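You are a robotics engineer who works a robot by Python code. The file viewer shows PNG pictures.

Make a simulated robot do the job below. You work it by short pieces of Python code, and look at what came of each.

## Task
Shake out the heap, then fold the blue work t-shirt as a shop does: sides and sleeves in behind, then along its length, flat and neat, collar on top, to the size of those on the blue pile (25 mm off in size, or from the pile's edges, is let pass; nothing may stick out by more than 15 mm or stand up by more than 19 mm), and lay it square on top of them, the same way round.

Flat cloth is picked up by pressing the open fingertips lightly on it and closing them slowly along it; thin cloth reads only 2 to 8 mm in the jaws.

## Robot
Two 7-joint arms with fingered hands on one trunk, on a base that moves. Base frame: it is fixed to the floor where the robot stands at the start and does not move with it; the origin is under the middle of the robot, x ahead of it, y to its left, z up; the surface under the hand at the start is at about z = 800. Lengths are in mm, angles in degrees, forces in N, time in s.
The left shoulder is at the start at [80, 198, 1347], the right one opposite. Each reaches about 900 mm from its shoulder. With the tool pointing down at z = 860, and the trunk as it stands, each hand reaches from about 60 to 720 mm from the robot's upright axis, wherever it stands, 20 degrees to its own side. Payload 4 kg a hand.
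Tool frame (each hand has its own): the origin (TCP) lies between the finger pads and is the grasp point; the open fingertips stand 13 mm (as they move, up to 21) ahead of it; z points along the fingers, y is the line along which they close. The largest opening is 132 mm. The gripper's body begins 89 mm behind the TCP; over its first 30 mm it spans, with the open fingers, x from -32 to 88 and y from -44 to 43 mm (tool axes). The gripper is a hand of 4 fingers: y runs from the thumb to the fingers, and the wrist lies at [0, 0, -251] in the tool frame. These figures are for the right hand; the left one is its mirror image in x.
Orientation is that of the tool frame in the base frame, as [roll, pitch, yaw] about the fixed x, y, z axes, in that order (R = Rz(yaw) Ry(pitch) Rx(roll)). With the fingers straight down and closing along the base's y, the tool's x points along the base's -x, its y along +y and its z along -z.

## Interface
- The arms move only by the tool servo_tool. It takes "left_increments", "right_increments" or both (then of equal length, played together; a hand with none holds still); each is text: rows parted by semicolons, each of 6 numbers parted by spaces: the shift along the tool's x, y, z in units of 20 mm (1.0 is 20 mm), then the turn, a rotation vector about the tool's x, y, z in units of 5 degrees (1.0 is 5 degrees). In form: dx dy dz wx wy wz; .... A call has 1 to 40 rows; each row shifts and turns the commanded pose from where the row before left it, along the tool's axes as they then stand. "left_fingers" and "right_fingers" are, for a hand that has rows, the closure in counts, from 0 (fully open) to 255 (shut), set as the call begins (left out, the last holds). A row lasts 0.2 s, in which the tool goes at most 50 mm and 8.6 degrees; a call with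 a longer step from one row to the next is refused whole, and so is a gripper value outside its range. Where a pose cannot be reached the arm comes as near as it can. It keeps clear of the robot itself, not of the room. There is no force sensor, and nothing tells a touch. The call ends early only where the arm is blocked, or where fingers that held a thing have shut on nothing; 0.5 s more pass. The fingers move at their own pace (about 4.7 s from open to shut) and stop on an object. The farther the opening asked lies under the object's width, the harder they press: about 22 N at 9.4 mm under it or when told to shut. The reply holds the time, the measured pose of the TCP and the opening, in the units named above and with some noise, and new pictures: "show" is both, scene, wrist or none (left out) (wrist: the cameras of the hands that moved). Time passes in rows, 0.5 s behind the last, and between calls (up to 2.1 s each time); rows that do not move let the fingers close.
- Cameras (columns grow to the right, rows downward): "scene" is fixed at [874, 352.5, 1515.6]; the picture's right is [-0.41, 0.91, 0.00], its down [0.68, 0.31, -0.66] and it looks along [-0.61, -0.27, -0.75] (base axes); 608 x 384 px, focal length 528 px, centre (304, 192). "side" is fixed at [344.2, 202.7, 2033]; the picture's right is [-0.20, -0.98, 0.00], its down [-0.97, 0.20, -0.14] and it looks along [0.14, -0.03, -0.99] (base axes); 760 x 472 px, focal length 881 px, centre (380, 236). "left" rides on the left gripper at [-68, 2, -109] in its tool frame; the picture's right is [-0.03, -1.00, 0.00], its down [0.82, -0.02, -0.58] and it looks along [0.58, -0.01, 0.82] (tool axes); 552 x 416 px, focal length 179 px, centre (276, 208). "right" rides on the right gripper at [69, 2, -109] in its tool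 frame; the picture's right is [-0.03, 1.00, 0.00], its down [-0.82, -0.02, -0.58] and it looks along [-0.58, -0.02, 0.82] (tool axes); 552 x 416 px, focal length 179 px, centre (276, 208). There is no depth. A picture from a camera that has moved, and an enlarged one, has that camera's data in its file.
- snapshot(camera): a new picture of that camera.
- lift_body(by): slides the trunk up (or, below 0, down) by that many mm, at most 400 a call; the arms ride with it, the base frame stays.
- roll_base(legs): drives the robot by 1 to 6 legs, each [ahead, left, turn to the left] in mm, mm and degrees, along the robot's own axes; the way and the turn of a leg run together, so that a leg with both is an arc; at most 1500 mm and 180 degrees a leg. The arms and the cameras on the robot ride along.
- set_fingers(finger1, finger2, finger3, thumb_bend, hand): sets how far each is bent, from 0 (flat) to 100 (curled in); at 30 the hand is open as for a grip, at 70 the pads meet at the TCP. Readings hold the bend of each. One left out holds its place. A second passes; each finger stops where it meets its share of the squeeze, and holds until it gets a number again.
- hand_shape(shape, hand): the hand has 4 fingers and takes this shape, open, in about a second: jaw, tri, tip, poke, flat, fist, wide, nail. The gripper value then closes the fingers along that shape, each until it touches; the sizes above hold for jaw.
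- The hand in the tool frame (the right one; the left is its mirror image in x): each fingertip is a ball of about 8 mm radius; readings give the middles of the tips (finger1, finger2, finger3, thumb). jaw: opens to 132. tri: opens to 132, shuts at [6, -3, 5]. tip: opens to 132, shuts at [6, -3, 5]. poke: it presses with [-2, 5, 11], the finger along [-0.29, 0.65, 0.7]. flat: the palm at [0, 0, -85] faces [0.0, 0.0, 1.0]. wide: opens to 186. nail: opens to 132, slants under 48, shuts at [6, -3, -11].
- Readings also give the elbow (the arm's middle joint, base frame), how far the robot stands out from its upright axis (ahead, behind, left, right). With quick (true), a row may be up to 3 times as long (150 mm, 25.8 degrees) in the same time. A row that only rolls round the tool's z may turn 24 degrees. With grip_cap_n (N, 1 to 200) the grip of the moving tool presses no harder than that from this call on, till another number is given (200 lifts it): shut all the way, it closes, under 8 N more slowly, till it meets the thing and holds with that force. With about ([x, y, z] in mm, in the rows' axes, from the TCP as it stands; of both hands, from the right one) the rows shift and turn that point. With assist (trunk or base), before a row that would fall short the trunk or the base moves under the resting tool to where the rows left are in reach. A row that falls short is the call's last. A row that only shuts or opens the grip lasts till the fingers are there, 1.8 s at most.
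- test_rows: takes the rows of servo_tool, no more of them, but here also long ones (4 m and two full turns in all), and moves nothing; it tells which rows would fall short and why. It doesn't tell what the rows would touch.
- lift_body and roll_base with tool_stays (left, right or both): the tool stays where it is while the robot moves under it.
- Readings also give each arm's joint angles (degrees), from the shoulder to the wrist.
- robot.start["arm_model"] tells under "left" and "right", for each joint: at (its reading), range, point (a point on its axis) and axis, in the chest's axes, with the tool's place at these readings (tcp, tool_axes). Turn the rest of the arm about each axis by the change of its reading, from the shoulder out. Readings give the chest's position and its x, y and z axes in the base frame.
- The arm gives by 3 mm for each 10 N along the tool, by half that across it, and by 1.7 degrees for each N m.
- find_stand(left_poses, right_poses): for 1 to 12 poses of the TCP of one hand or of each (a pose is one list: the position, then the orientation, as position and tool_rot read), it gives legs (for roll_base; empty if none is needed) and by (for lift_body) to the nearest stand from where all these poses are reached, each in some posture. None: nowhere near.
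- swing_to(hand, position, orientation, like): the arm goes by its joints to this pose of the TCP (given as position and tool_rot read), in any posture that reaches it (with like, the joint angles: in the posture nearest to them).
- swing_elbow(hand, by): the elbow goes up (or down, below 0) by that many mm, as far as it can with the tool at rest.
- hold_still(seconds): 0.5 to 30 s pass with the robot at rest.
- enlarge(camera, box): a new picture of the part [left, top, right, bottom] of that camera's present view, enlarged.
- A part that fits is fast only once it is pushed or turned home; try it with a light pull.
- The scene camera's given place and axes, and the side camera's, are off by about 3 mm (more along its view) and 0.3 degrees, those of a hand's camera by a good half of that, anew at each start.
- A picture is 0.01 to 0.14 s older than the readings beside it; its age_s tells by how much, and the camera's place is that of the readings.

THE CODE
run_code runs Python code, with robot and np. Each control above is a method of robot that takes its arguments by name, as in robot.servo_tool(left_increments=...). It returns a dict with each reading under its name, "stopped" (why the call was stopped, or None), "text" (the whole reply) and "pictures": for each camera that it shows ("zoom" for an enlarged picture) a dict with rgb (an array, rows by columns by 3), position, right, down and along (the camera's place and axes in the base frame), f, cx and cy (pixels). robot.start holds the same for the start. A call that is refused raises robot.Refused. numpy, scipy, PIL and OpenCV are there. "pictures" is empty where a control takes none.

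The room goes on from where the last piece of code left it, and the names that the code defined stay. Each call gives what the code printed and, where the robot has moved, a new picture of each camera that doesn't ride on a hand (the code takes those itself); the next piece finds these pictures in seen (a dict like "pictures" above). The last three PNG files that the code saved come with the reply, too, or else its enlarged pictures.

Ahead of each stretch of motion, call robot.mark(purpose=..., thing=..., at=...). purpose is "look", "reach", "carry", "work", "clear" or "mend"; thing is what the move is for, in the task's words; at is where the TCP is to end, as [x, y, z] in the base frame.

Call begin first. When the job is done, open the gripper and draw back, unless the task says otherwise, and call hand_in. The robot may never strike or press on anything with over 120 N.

Request:
begin()

```text
The code runs in /workdir/runs/start0.
clock: 0.0
left_position: [383.2, 366.9, 986.7]
left_tool_rot: [-180.0, 0.0, 180.0]
left_finger_gap: 131.8
left_shape: jaw
left_bend: [30.0, 30.0, 30.0, 30.0]
left_fingertips: [[-18.5, 73.6, 4.6], [18.2, 74.3, 5.2], [18.1, -73.5, 5.2], [-18.6, -73.8, 5.5]]
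left_joint angles: [29.2, -37.8, 90.7, 62.4, 65.4, -154.2, 126.1]
left_elbow: [126.0, 223.0, 1141.0]
right_position: [607.1, 27.2, 1043.4]
right_tool_rot: [180.0, 0.0, -180.0]
right_finger_gap: 131.8
right_shape: jaw
right_bend: [30.0, 30.0, 30.0, 30.0]
right_fingertips: [[17.8, 74.3, 4.6], [-18.2, 73.1, 5.9], [-18.6, -73.9, 5.1], [17.8, -74.3, 5.1]]
right_joint angles: [-23.1, 36.1, 49.1, 23.4, 126.6, 139.3, 59.7]
right_elbow: [328.0, -92.0, 1232.9]
trunk travel left (down, up): [-756.0, 84.0]
robot x, y, heading: [0.2, -0.3, -0.1]
stands out: [660.0, 280.0, 450.0, 280.0]
chest position: [3.1, 1.4, 1346.5]
chest axes: [[1.0, 0.0, -0.0023], [0.0, 1.0, -0.001], [0.0023, 0.001, 1.0]]
at 0 s; pictures: scene, side
```

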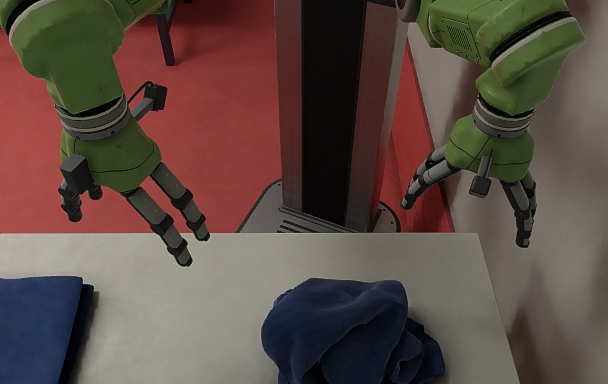

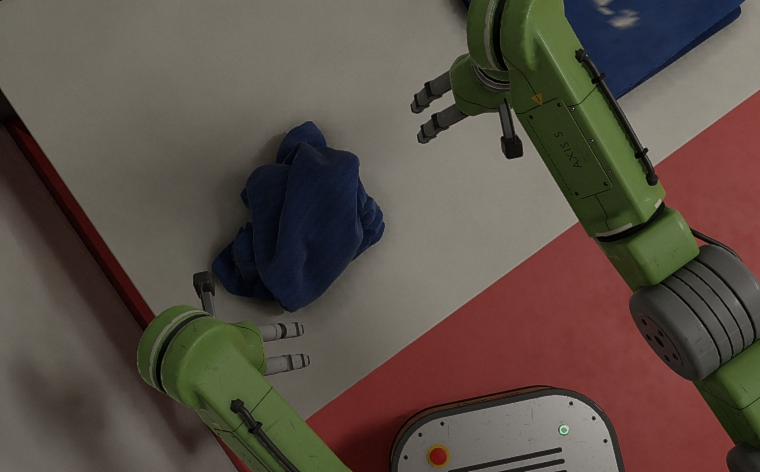

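```python
import numpy as np, cv2, json
from PIL import Image
np.set_printoptions(precision=1, suppress=True)
for k,v in robot.start.items():
    if k not in ('pictures','text'): print(k, v)
P={}
for c in ['scene','side','left','right']:
    r=robot.snapshot(camera=c)
    P[c]=r['pictures'][c]
    print(c,{k:(np.round(v,3).tolist() if k!='rgb' else v.shape) for k,v in P[c].items()})
def save(rgb,name,s=2,g=1.0):
    im=np.clip(255*(rgb/255.)**g,0,255).astype(np.uint8)
    Image.fromarray(im).resize((int(im.shape[1]*s),int(im.shape[0]*s)),Image.LANCZOS).save(name)
save(P['left']['rgb'],'l.png',2,0.7);save(P['right']['rgb'],'r.png',2,0.7);save(P['side']['rgb'],'s.png',2,0.7)
```

```text
stopped None
clock 0.0
left_position [383.2, 366.9, 986.7]
left_tool_rot [-180.0, 0.0, 180.0]
left_finger_gap 131.8
left_shape jaw
left_bend [30.0, 30.0, 30.0, 30.0]
left_fingertips [[-18.5, 73.6, 4.6], [18.2, 74.3, 5.2], [18.1, -73.5, 5.2], [-18.6, -73.8, 5.5]]
left_joint angles [29.2, -37.8, 90.7, 62.4, 65.4, -154.2, 126.1]
left_elbow [126.0, 223.0, 1141.0]
right_position [607.1, 27.2, 1043.4]
right_tool_rot [180.0, 0.0, -180.0]
right_finger_gap 131.8
right_shape jaw
right_bend [30.0, 30.0, 30.0, 30.0]
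right_fingertips [[17.8, 74.3, 4.6], [-18.2, 73.1, 5.9], [-18.6, -73.9, 5.1], [17.8, -74.3, 5.1]]
right_joint angles [-23.1, 36.1, 49.1, 23.4, 126.6, 139.3, 59.7]
right_elbow [328.0, -92.0, 1232.9]
trunk travel left (down, up) [-756.0, 84.0]
robot x, y, heading [0.2, -0.3, -0.1]
stands out [660.0, 280.0, 450.0, 280.0]
chest position [3.1, 1.4, 1346.5]
chest axes [[1.0, 0.0, -0.0023], [0.0, 1.0, -0.001], [0.0023, 0.001, 1.0]]
arm_model {'left': {'at': [29.23, -37.81, 90.73, 62.41, 65.37, -154.18, 126.13], 'range': [[-107.0, 107.0], [-66.0, 124.0], [-26.0, 95.0], [2.0, 147.0], [-164.0, 164.0], [-164.0, 164.0], [-172.0, 172.0]], 'point': [[76.6, 196.1, 100.6], [76.9, 196.2, 0.5], [-12.7, 146.0, -132.4], [123.4, 222.1, -204.5], [213.8, 272.7, -195.1], [377.3, 364.2, -105.8], [377.7, 364.4, -175.8]], 'axis': [[-0.0023, -0.001, 1.0], [0.4883, -0.8727, 0.0002], [0.4883, -0.8727, 0.0002], [0.4883, -0.8727, 0.0002], [-0.7878, -0.4409, -0.4301], [-0.5133, -0.7006, 0.4956], [-0.0052, -0.0028, 1.0]], 'slides': [False, False, False, False, False, False, False], 'tcp': [378.6, 364.9, -357.2], 'tool_axes': [[-1.0, 0.0003, -0.0052], [0.0003, 1.0, 0.0028], [0.0052, 0.0028, -1.0]]}, 'right': {'at': [-23.09, 36.11, 49.12, 23.42, 126.59, 139.26, 59.71], 'range': [[-107.0, 107.0], [-66.0, 124.0], [-26.0, 95.0], [2.0, 147.0], [-164.0, 164.0], [-164.0, 164.0], [-172.0, 172.0]], 'point': [[76.6, -199.0, 100.2], [76.9, -198.9, 0.1], [168.2, -159.9, -135.3], [324.9, -93.2, -112.9], [420.6, -52.4, -115.6], [601.3, 24.7, -48.8], [601.6, 24.8, -118.8]], 'axis': [[0.0023, 0.001, -1.0], [0.3922, -0.9199, 0.0], [0.3922, -0.9199, 0.0], [0.3922, -0.9199, 0.0], [0.8709, 0.3713, 0.3221], [0.4392, 0.7483, -0.4971], [0.0039, 0.0017, -1.0]], 'slides': [False, False, False, False, False, False, False], 'tcp':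 [602.3, 25.1, -300.1], 'tool_axes': [[-1.0, 0.0007, -0.0039], [0.0007, 1.0, 0.0017], [0.0039, 0.0017, -1.0]]}}
scene {'position': [874.0, 352.5, 1515.6], 'right': [-0.41, 0.912, 0.0], 'down': [0.682, 0.306, -0.664], 'along': [-0.606, -0.272, -0.748], 'f': 527.5, 'cx': 304.0, 'cy': 192.0, 'age_s': 0.091, 'rgb': (384, 608, 3)}
side {'position': [344.2, 202.7, 2033.0], 'right': [-0.203, -0.979, 0.0], 'down': [-0.969, 0.2, -0.143], 'along': [0.14, -0.029, -0.99], 'f': 880.8, 'cx': 380.0, 'cy': 236.0, 'age_s': 0.103, 'rgb': (472, 760, 3)}
left {'position': [451.7, 367.9, 1096.7], 'right': [0.025, -1.0, -0.001], 'down': [-0.817, -0.021, 0.576], 'along': [-0.576, -0.013, -0.818], 'f': 179.1, 'cx': 276.0, 'cy': 208.0, 'age_s': 0.034, 'rgb': (416, 552, 3)}
right {'position': [539.4, 29.2, 1152.7], 'right': [0.026, 1.0, 0.001], 'down': [0.816, -0.022, 0.578], 'along': [0.578, -0.015, -0.816], 'f': 179.1, 'cx': 276.0, 'cy': 208.0, 'age_s': 0.018, 'rgb': (416, 552, 3)}
at 0 s; pictures: l.png, r.png, s.png
```

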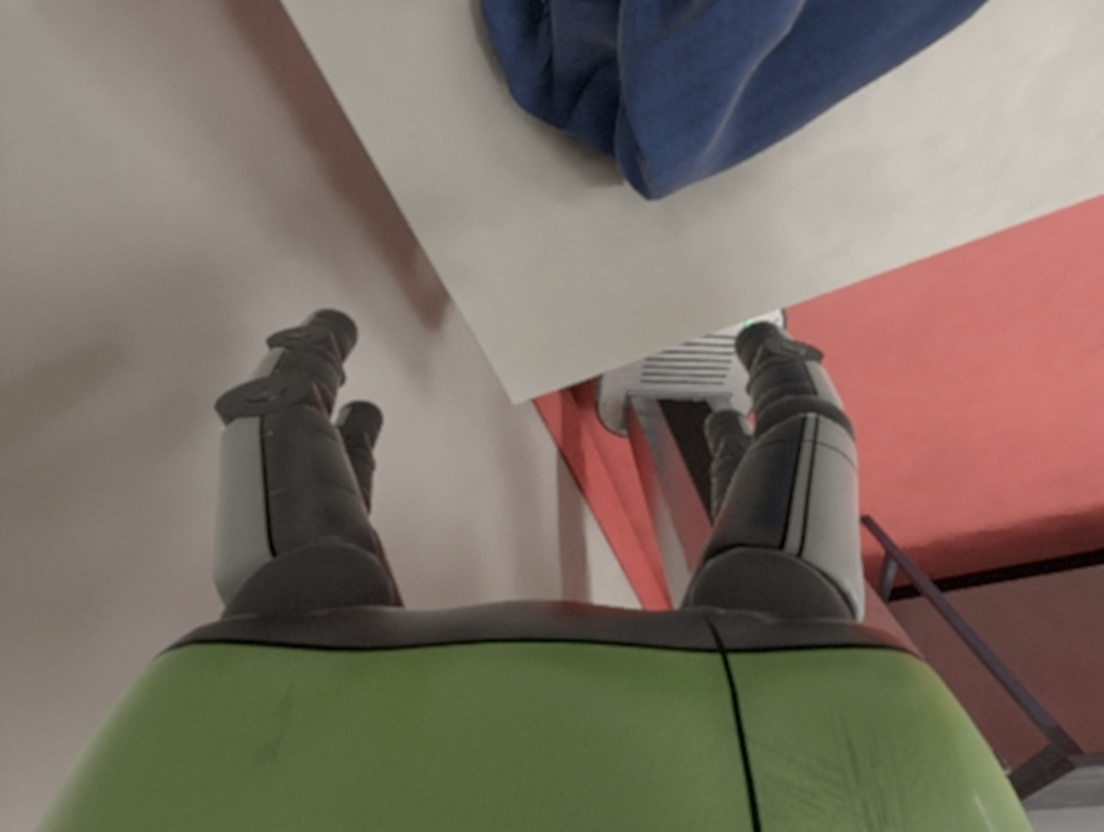

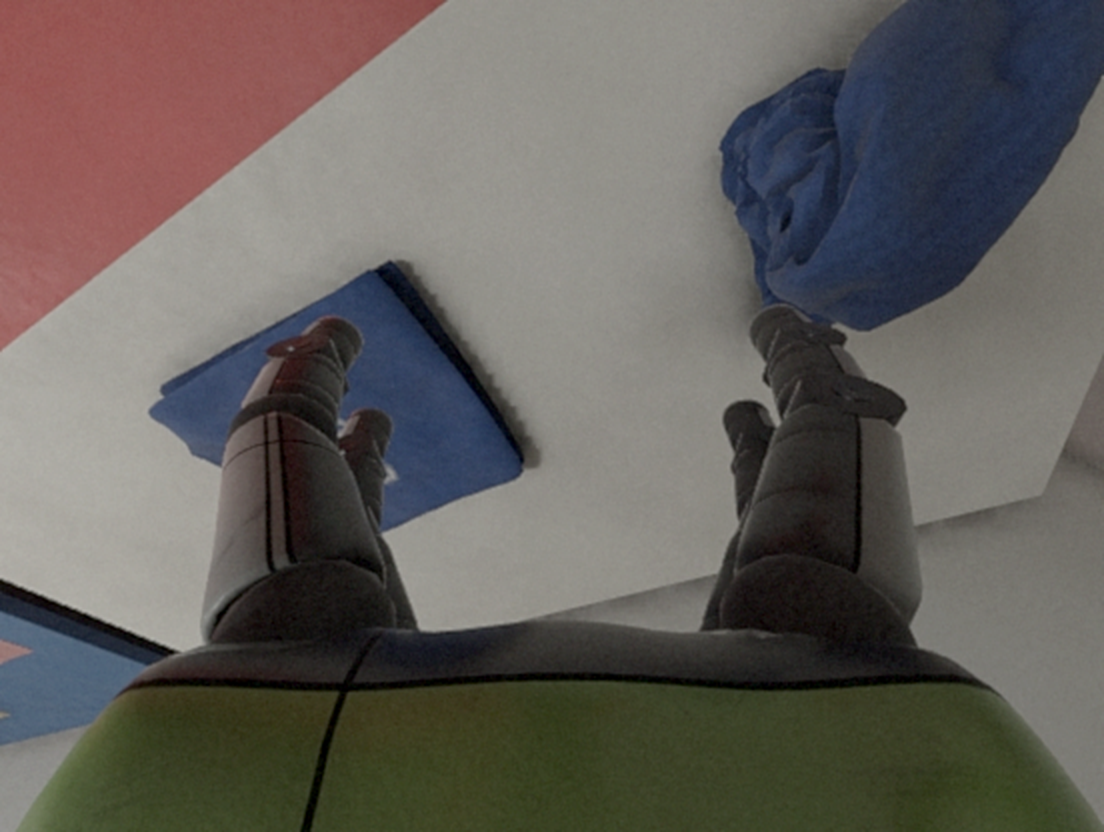

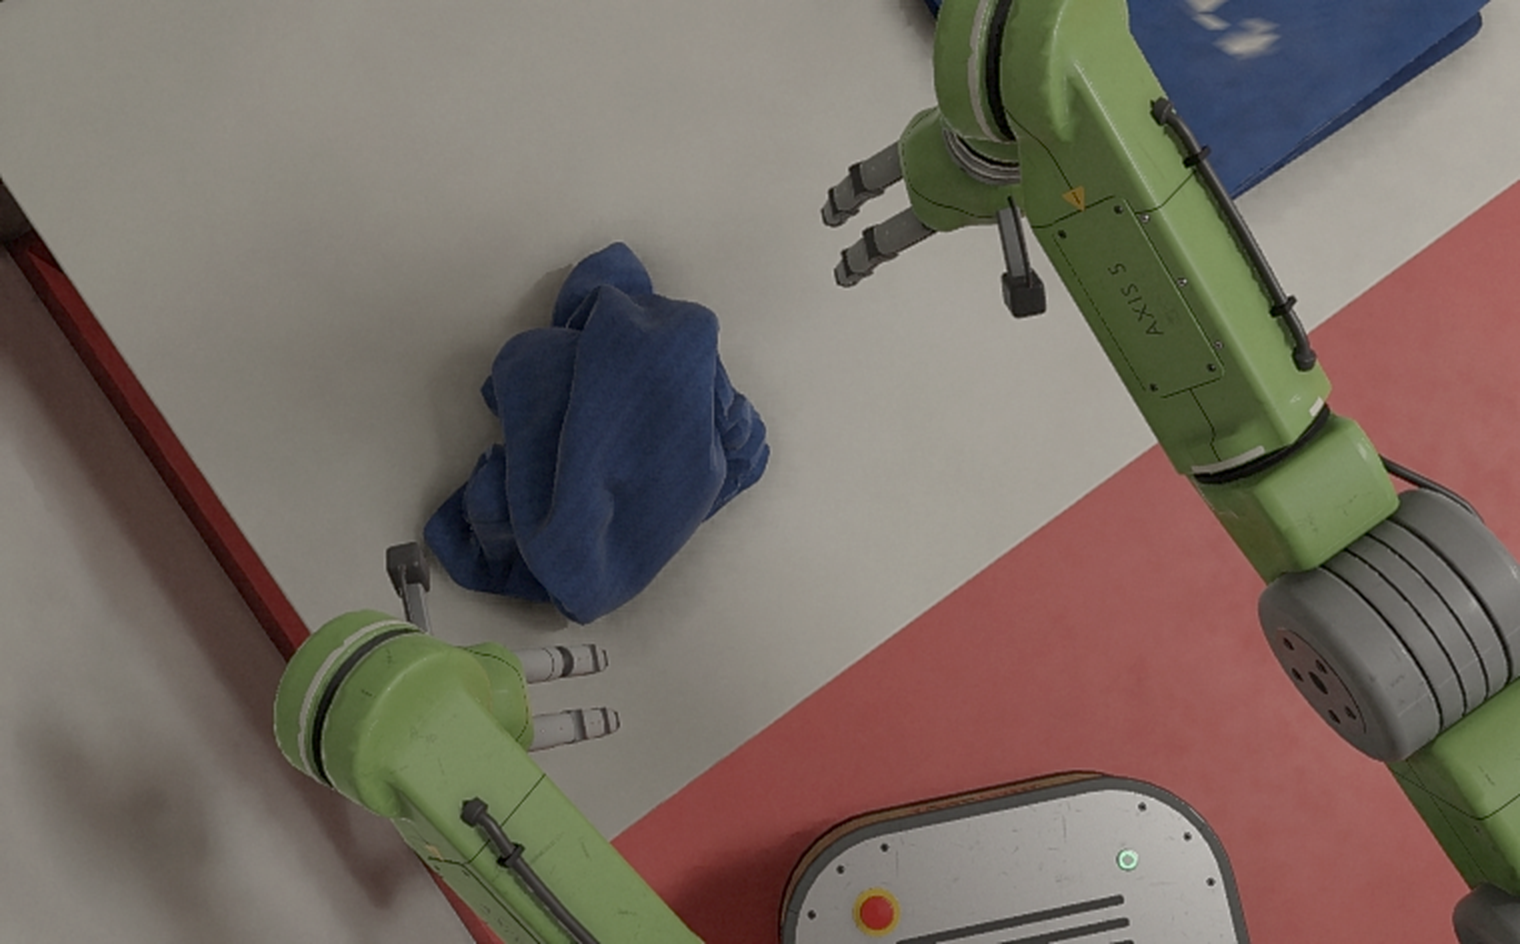

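```python
def ray(p,u,v):
    d=np.array(p['along'])+np.array(p['right'])*(u-p['cx'])/p['f']+np.array(p['down'])*(v-p['cy'])/p['f']
    return np.array(p['position']),d
def bp(p,u,v,z=800):
    o,d=ray(p,u,v); return o+d*(z-o[2])/d[2]
def proj(p,X):
    X=np.asarray(X,float)-np.array(p['position'])
    a=X@np.array(p['along'])
    return np.stack([p['cx']+p['f']*(X@np.array(p['right']))/a,p['cy']+p['f']*(X@np.array(p['down']))/a],-1)
def tri(obs):
    A=np.zeros((3,3));b=np.zeros(3)
    for p,u,v in obs:
        o,d=ray(p,u,v);d=d/np.linalg.norm(d);M=np.eye(3)-np.outer(d,d);A+=M;b+=M@o
    X=np.linalg.solve(A,b)
    return X,[np.round(proj(p,X)-[u,v],1).tolist() for p,u,v in obs]
s=P['side'];sc=P['scene'];L=P['left'];Rr=P['right']
print('edge side',bp(s,305,420),bp(s,760,90),bp(s,0,90),bp(s,155,316))
print('scene',bp(sc,478,233),bp(sc,0,234),bp(sc,520,384))
print('left',bp(L,513/2,404/2),bp(L,1104/2,194/2),bp(L,280/2,0))
print(tri([(sc,478,233),(L,513/2,404/2)]))
print('right',bp(Rr,1040/2,496/2),bp(Rr,0,350/2),bp(Rr,445/2,0),bp(Rr,545/2,618/2),bp(Rr,1104/2,350/2))
print('pile',[bp(Rr,u/2,v/2,820) for u,v in [(150,412),(375,270),(523,468),(385,530)]])
print('heap',bp(s,300,220,830))
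```

```text
edge side [289.4 319.2 800. ] [ 616.3 -415.9  800. ] [839.4 662.7 800. ] [471.6 497.2 800. ]
scene [258.4 399.6 800. ] [ 592.5 -338.7  800. ] [494.2 506.5 800. ]
left [256.3 402.1 800. ] [444.  -20.6 800. ] [522.5 521.8 800. ]
(array([253.9, 401.2, 795.5]), [[0.9, 0.0], [0.7, -0.2]])
right [948.5 719.5 800. ] [ 687.4 -563.3  800. ] [450.  -39.1 800. ] [1286.4   -4.1  800. ] [718.5 614.8 800. ]
pile [array([ 757.5, -430.1,  820. ]), array([ 613. , -128.9,  820. ]), array([855. , -15.6, 820. ]), array([ 973.8, -227.4,  820. ])]
heap [558.6 271.4 830. ]
at 0 s; pictures: none, as the robot has not moved
```

```python
TH=np.radians(24.1);C0=np.array([256.5,400.5,0])
EA=np.array([np.cos(TH),np.sin(TH),0]);EB=np.array([-np.sin(TH),np.cos(TH),0]);EZ=np.array([0,0,1.])
RT=np.stack([EA,EB,EZ],1)
def T2B(t): return C0+np.asarray(t,float)@RT.T
def B2T(x): return (np.asarray(x,float)-C0)@RT
def ortho(p,z=800,ar=(-100,850),br=(-1300,100),sc=1.0,g=0.7,grid=100,name=None):
    # picture: up = +a, left = +b
    a=np.arange(ar[1],ar[0],-1/sc);b=np.arange(br[1],br[0],-1/sc)
    B,A=np.meshgrid(b,a)
    X=T2B(np.stack([A,B,np.full_like(A,z)],-1))
    uv=proj(p,X).astype(np.float32)
    dep=(X-np.array(p['position']))@np.array(p['along'])
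    uv[dep<=1]=-100
    im=cv2.remap(p['rgb'],uv[...,0]-0.5,uv[...,1]-0.5,cv2.INTER_CUBIC)
    im=np.clip(255*(im/255.)**g,0,255).astype(np.uint8)
    if grid:
        ov=im.copy()
        for aa in range(int(np.ceil(ar[0]/grid))*grid,ar[1]+1,grid):
            y=int(round((ar[1]-aa)*sc));cv2.line(ov,(0,y),(im.shape[1],y),(255,255,0),1)
        for bb in range(int(np.ceil(br[0]/grid))*grid,br[1]+1,grid):
            x=int(round((br[1]-bb)*sc));cv2.line(ov,(x,0),(x,im.shape[0]),(255,255,0),1)
        im=cv2.addWeighted(ov,0.25,im,0.75,0)
        for aa in range(int(np.ceil(ar[0]/grid))*grid,ar[1]+1,grid):
            y=int(round((ar[1]-aa)*sc));cv2.putText(im,str(aa),(2,y-2),0,0.45,(255,255,0),1)
        for bb in range(int(np.ceil(br[0]/grid))*grid,br[1]+1,grid):
            x=int(round((br[1]-bb)*sc));cv2.putText(im,str(bb),(x+2,12),0,0.45,(255,255,0),1)
    if name: Image.fromarray(im).save(name)
    return im
ortho(s,name='a.png');ortho(Rr,name='b.png',br=(-1700,100),sc=0.8);ortho(sc,name='c.png')
print(B2T([0,0,0]))
```

```text
[-397.7 -260.9    0. ]
at 0 s; pictures: a.png, b.png, c.png
```

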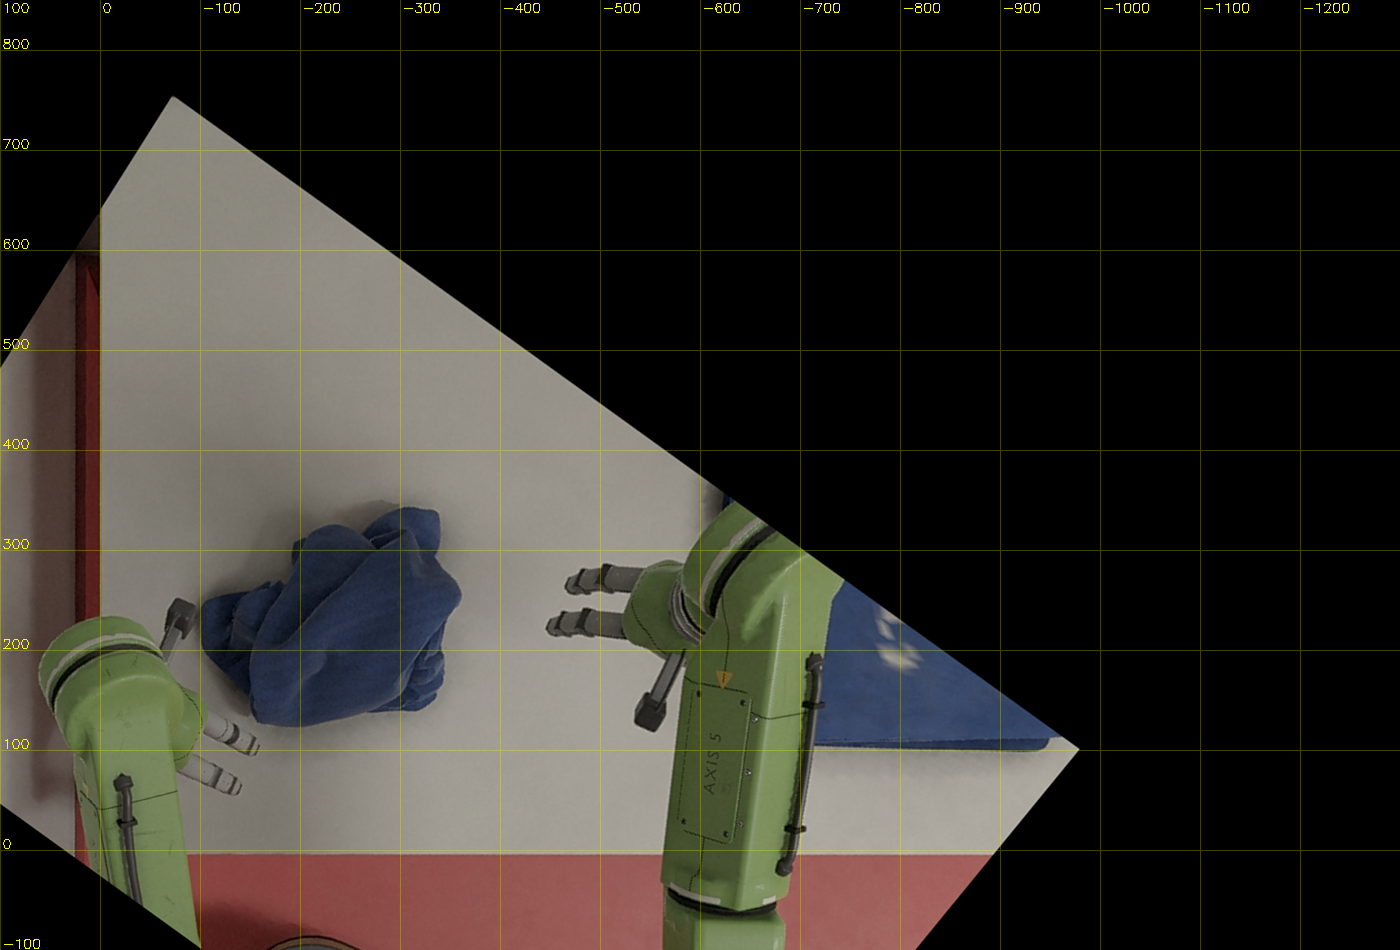

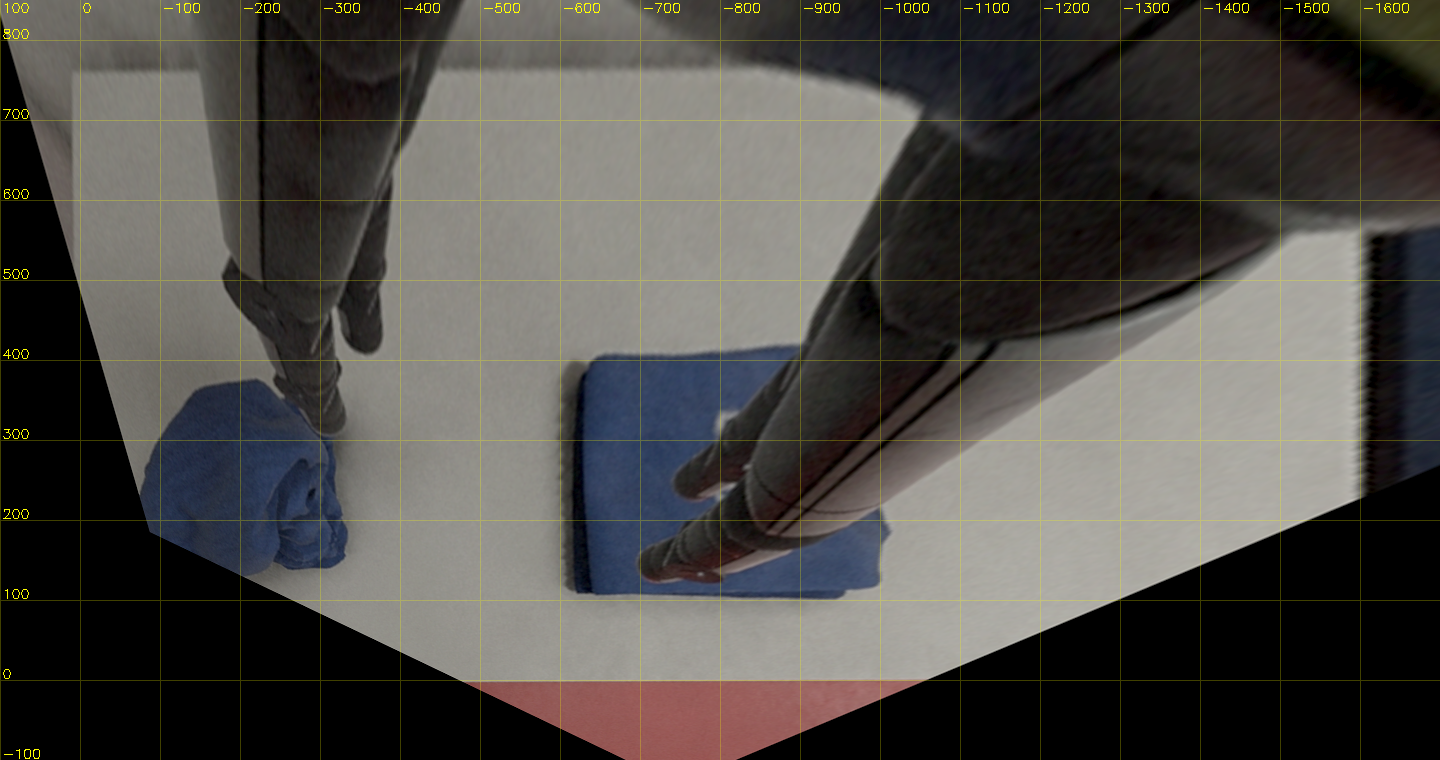

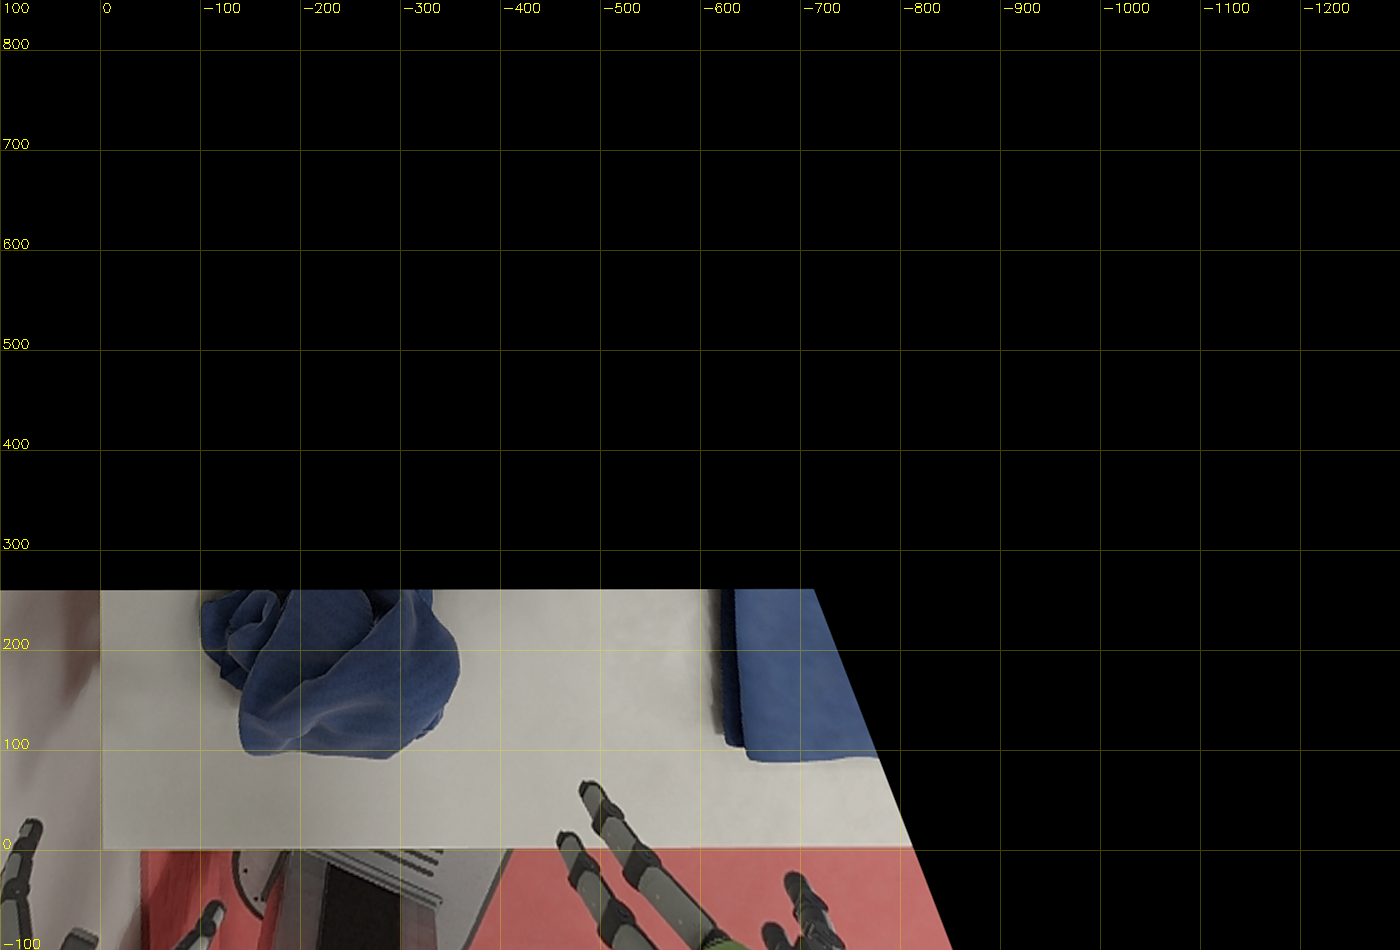

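```python
def zoom(cam,box,name,g=0.6):
    r=robot.enlarge(camera=cam,box=box);p=r['pictures']['zoom'];save(p['rgb'],name,1 if p['rgb'].shape[1]>800 else 1.5,g);return p
z1=zoom('side',[200,110,400,320],'a.png')
z2=zoom('scene',[240,264,460,384],'b.png')
z3=zoom('right',[0,110,280,400],'c.png')
print(z1['rgb'].shape,z2['rgb'].shape,z3['rgb'].shape)
print('wall', B2T(bp(s,5,125,0)),B2T(bp(s,140,310,0)),B2T(bp(sc,455,232,0)),B2T(bp(sc,411,40,0)))
```

```text
(472, 760, 3) (384, 608, 3) (416, 552, 3)
wall [974.4 178.9   0. ] [421.  161.4   0. ] [-609.7  245.6    0. ] [-1851.6   252.4     0. ]
at 0 s; pictures: a.png, b.png, c.png
```

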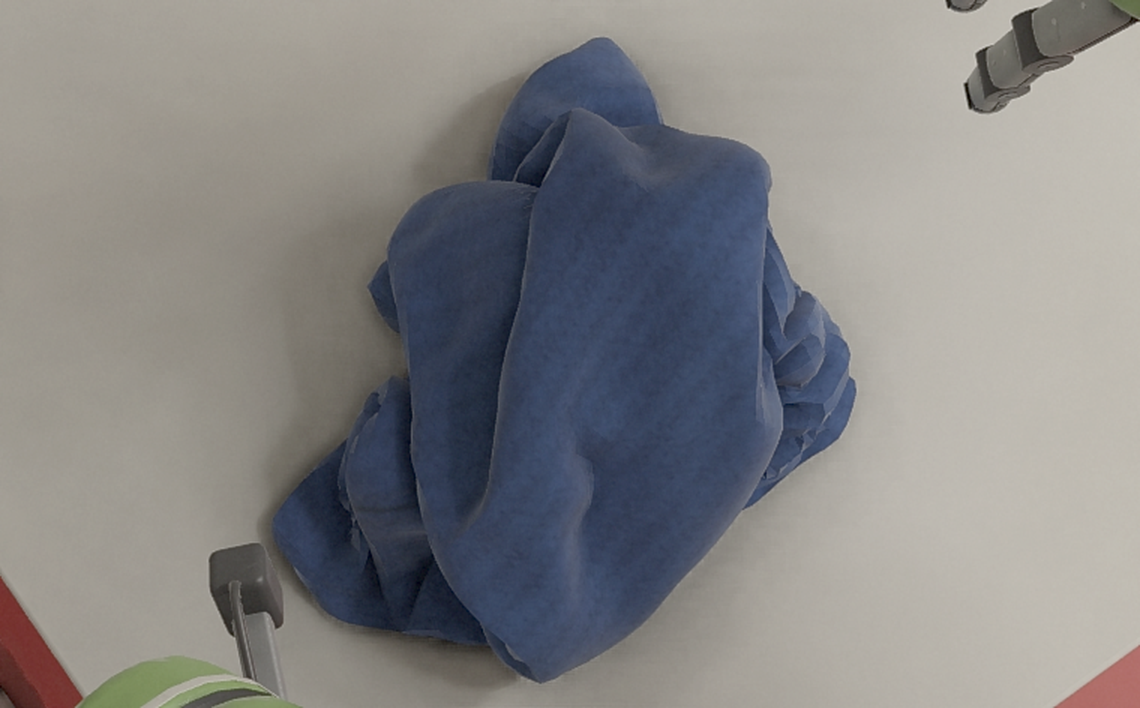

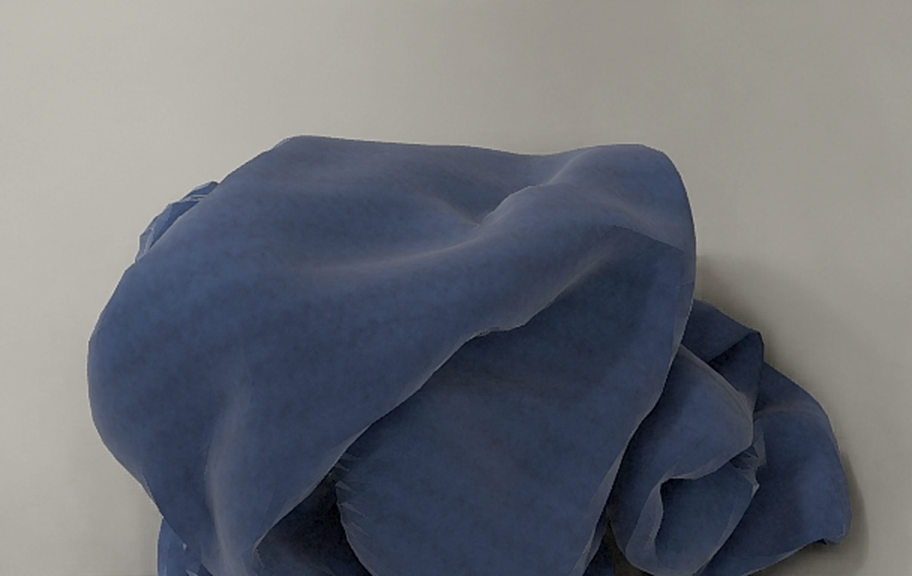

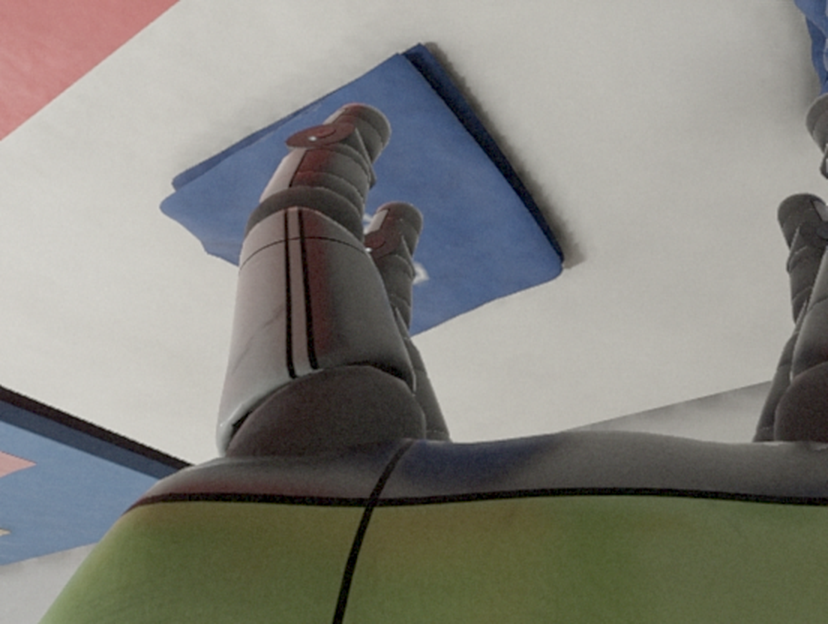

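```python
from scipy.spatial.transform import Rotation as Rot, Slerp
from scipy.optimize import least_squares
AM=robot.start['arm_model']
def fk(h,q,pts=False):
    m=AM[h];R=np.eye(3);t=np.zeros(3);PP=[]
    for i in range(7):
        ax=np.array(m['axis'][i]);ax=ax/np.linalg.norm(ax);p=np.array(m['point'][i])
        PP.append(R@p+t)
        Ri=Rot.from_rotvec(ax*np.radians(q[i]-m['at'][i])).as_matrix()
        t=R@(p-Ri@p)+t;R=R@Ri
    X=R@np.array(m['tcp'])+t;Rt=R@np.array(m['tool_axes']).T
    return (X,Rt,PP) if pts else (X,Rt)
def ik(h,X,R,q0,w=0.02):
    m=AM[h];lo,hi=np.array(m['range']).T
    def f(q):
        x,r=fk(h,q)
        return np.r_[x-X,Rot.from_matrix(r@R.T).as_rotvec()*300,w*(q-q0)]
    s=least_squares(f,np.clip(q0,lo+3.1,hi-3.1),bounds=(lo+3,hi-3),max_nfev=60)
    e=f(s.x);return s.x,np.linalg.norm(e[:3]),np.degrees(np.linalg.norm(e[3:6])/300)
ST=dict(robot.start)
def upd(r):
    for k,v in r.items():
        if k not in('pictures','text'): ST[k]=v
    return r
def pose(h):
    return B2T(ST[h+'_position']),RT.T@Rot.from_euler('xyz',ST[h+'_tool_rot'],degrees=True).as_matrix()
def Rz(d): return Rot.from_euler('z',d,degrees=True).as_matrix()
def Ry(d): return Rot.from_euler('y',d,degrees=True).as_matrix()
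def Rx(d): return Rot.from_euler('x',d,degrees=True).as_matrix()
D0=np.diag([-1.,1,-1])
def ori(phi=0,tilt=0,az=0):
    # down, spun by phi; then the fingers lean by tilt toward azimuth az (0 = +a, 90 = +b)
    return Rz(az)@Ry(-tilt)@Rz(-az)@Rz(phi)@D0
print(ori(0,30,0)[:,2],ori(0,30,90)[:,2])
for h in('left','right'): print(h,pose(h)[0],fk(h,ST[h+'_joint angles'])[0])
# features seen in two cameras
print('heap tip',[ (B2T(x),e) for x,e in [tri([(z1,540/1.5,680/1.5),(L,655/2,198/2)])]])
print('heap far corner',[ (B2T(x),e) for x,e in [tri([(z1,575/1.5,112/1.5),(Rr,775/2,300/2)])]])
print('heap dimple',[ (B2T(x),e) for x,e in [tri([(z1,590/1.5,460/1.5),(z2,500/1.5,205/1.5)])]])
print('heap dimple2',[ (B2T(x),e) for x,e in [tri([(z1,535/1.5,190/1.5),(z2,340/1.5,465/1.5)])]])
print('pile corner',[ (B2T(x),e) for x,e in [tri([(z3,400/1.5,54/1.5),(sc,82,278)])]])
print('wall', B2T(bp(s,0,133,0)),B2T(bp(s,138,328,0)))
for z in (150,200,250,300): print('base front',z,bp(s,545,386,z),bp(s,620,455,z),bp(s,392,460,z))
print(tri([(s,564,430),(L,750/2,323/2)]))
```

```text
[ 0.5  0.  -0.9] [ 0.   0.5 -0.9]
left [101.9 -82.4 986.7] [ 378.6  364.6 -357.4]
right [ 167.6 -483.9 1043.4] [ 602.    25.2 -300.5]
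heap tip [(array([ 125.2, -159.6,  844.5]), [[0.0, -0.6], [-0.2, 0.3]])]
heap far corner [(array([ 313.6, -304.1,  791.7]), [[1.2, 13.0], [-1.2, 4.2]])]
heap dimple [(array([ 177.9, -223.5,  897.4]), [[-4.1, 2.0], [-5.3, -0.7]])]
heap dimple2 [(array([ 273.2, -272. ,  912.3]), [[4.3, -2.3], [6.7, 0.9]])]
pile corner [(array([ 108., -633.,  824.]), [[-2.5, 1.3], [2.2, 0.7]])]
wall [964.8 199.    0. ] [389.3 188.    0. ]
base front 150 [ 227.  -128.2  150. ] [  57.2 -248.9  150. ] [143.5 218.8 150. ]
base front 200 [ 230.1 -119.4  200. ] [  64.8 -236.9  200. ] [148.9 218.3 200. ]
base front 250 [ 233.2 -110.6  250. ] [  72.4 -224.9  250. ] [154.2 217.9 250. ]
base front 300 [ 236.3 -101.9  300. ] [  80.  -212.9  300. ] [159.5 217.5 300. ]
(array([ 140.3, -130.7,  235.4]), [[0.0, -0.0], [-0.0, 0.0]])
at 0 s; pictures: none, as the robot has not moved
```

```python
za=zoom('left',[230,0,400,128],'a.png')
zb=zoom('right',[345,10,552,180],'b.png')
zc=zoom('side',[205,225,335,320],'c.png')
```

```text
at 0 s; pictures: a.png, b.png, c.png
```

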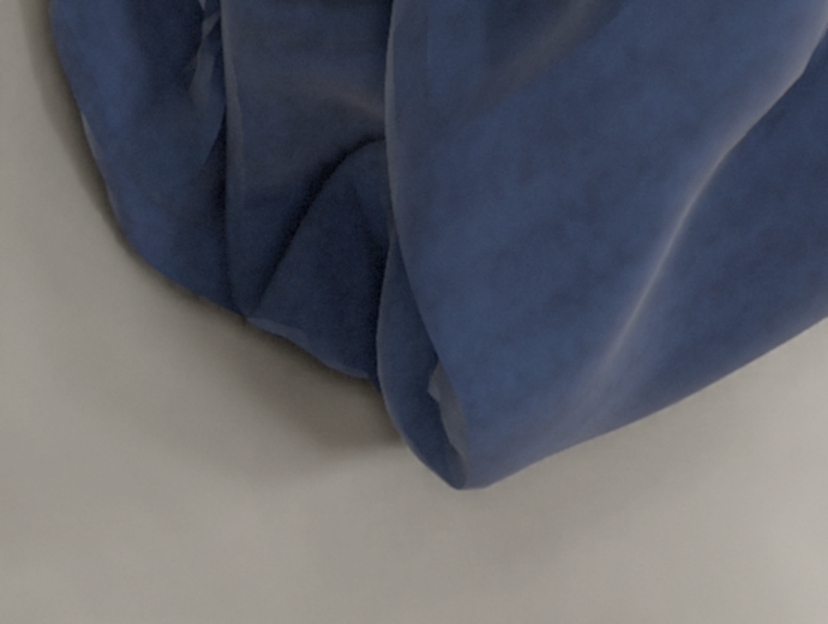

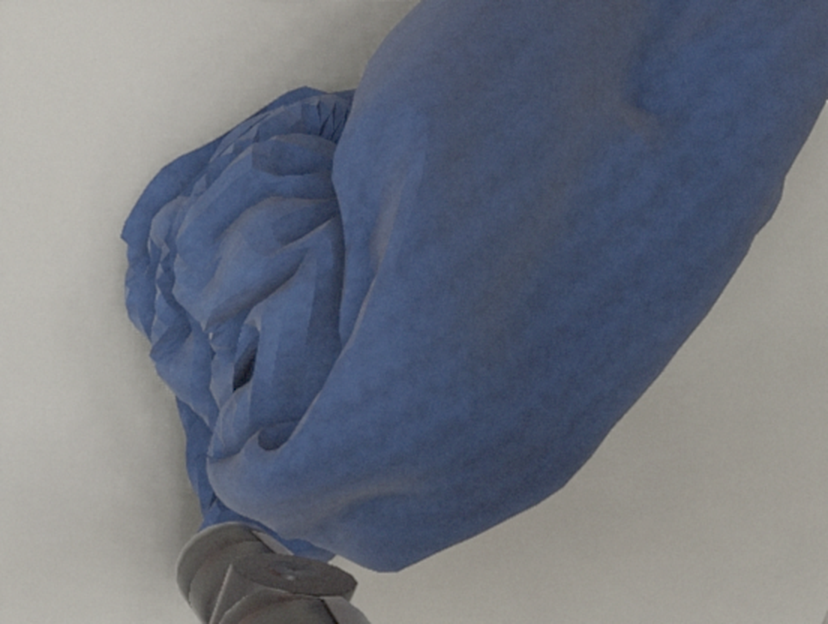

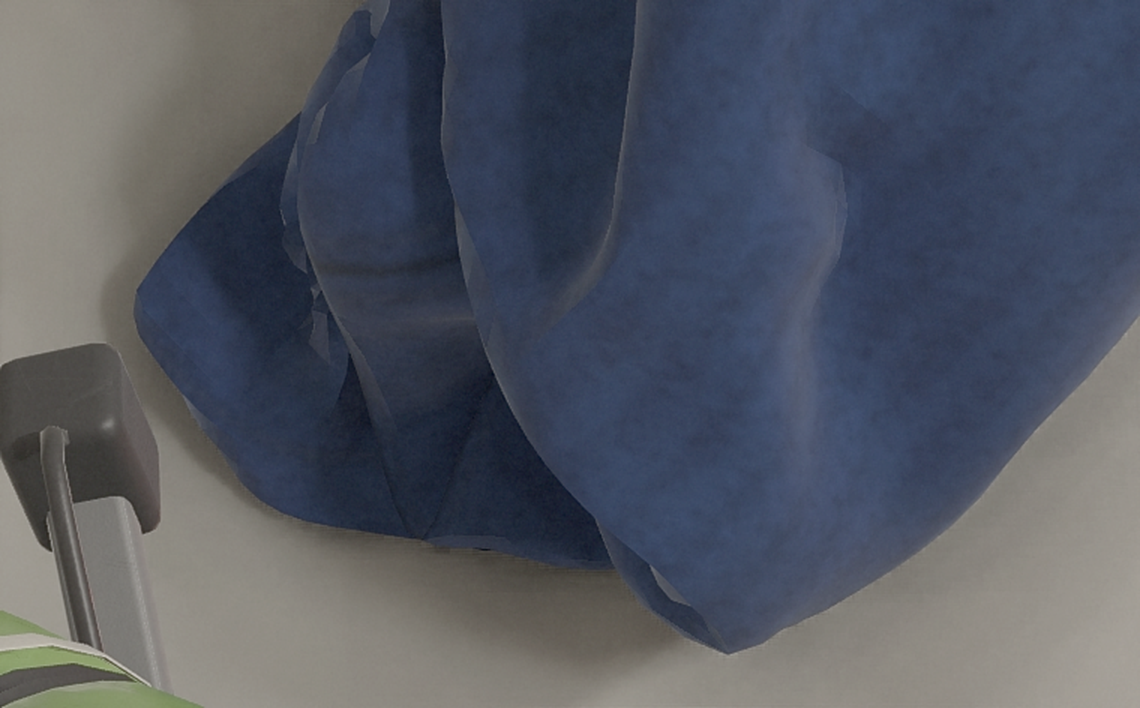

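```python
za=zoom('scene',[350,0,608,384],'a.png')
zb=zoom('side',[0,60,260,472],'b.png')
zc=zoom('left',[150,130,400,320],'c.png')
```

```text
at 0 s; pictures: a.png, b.png, c.png
```

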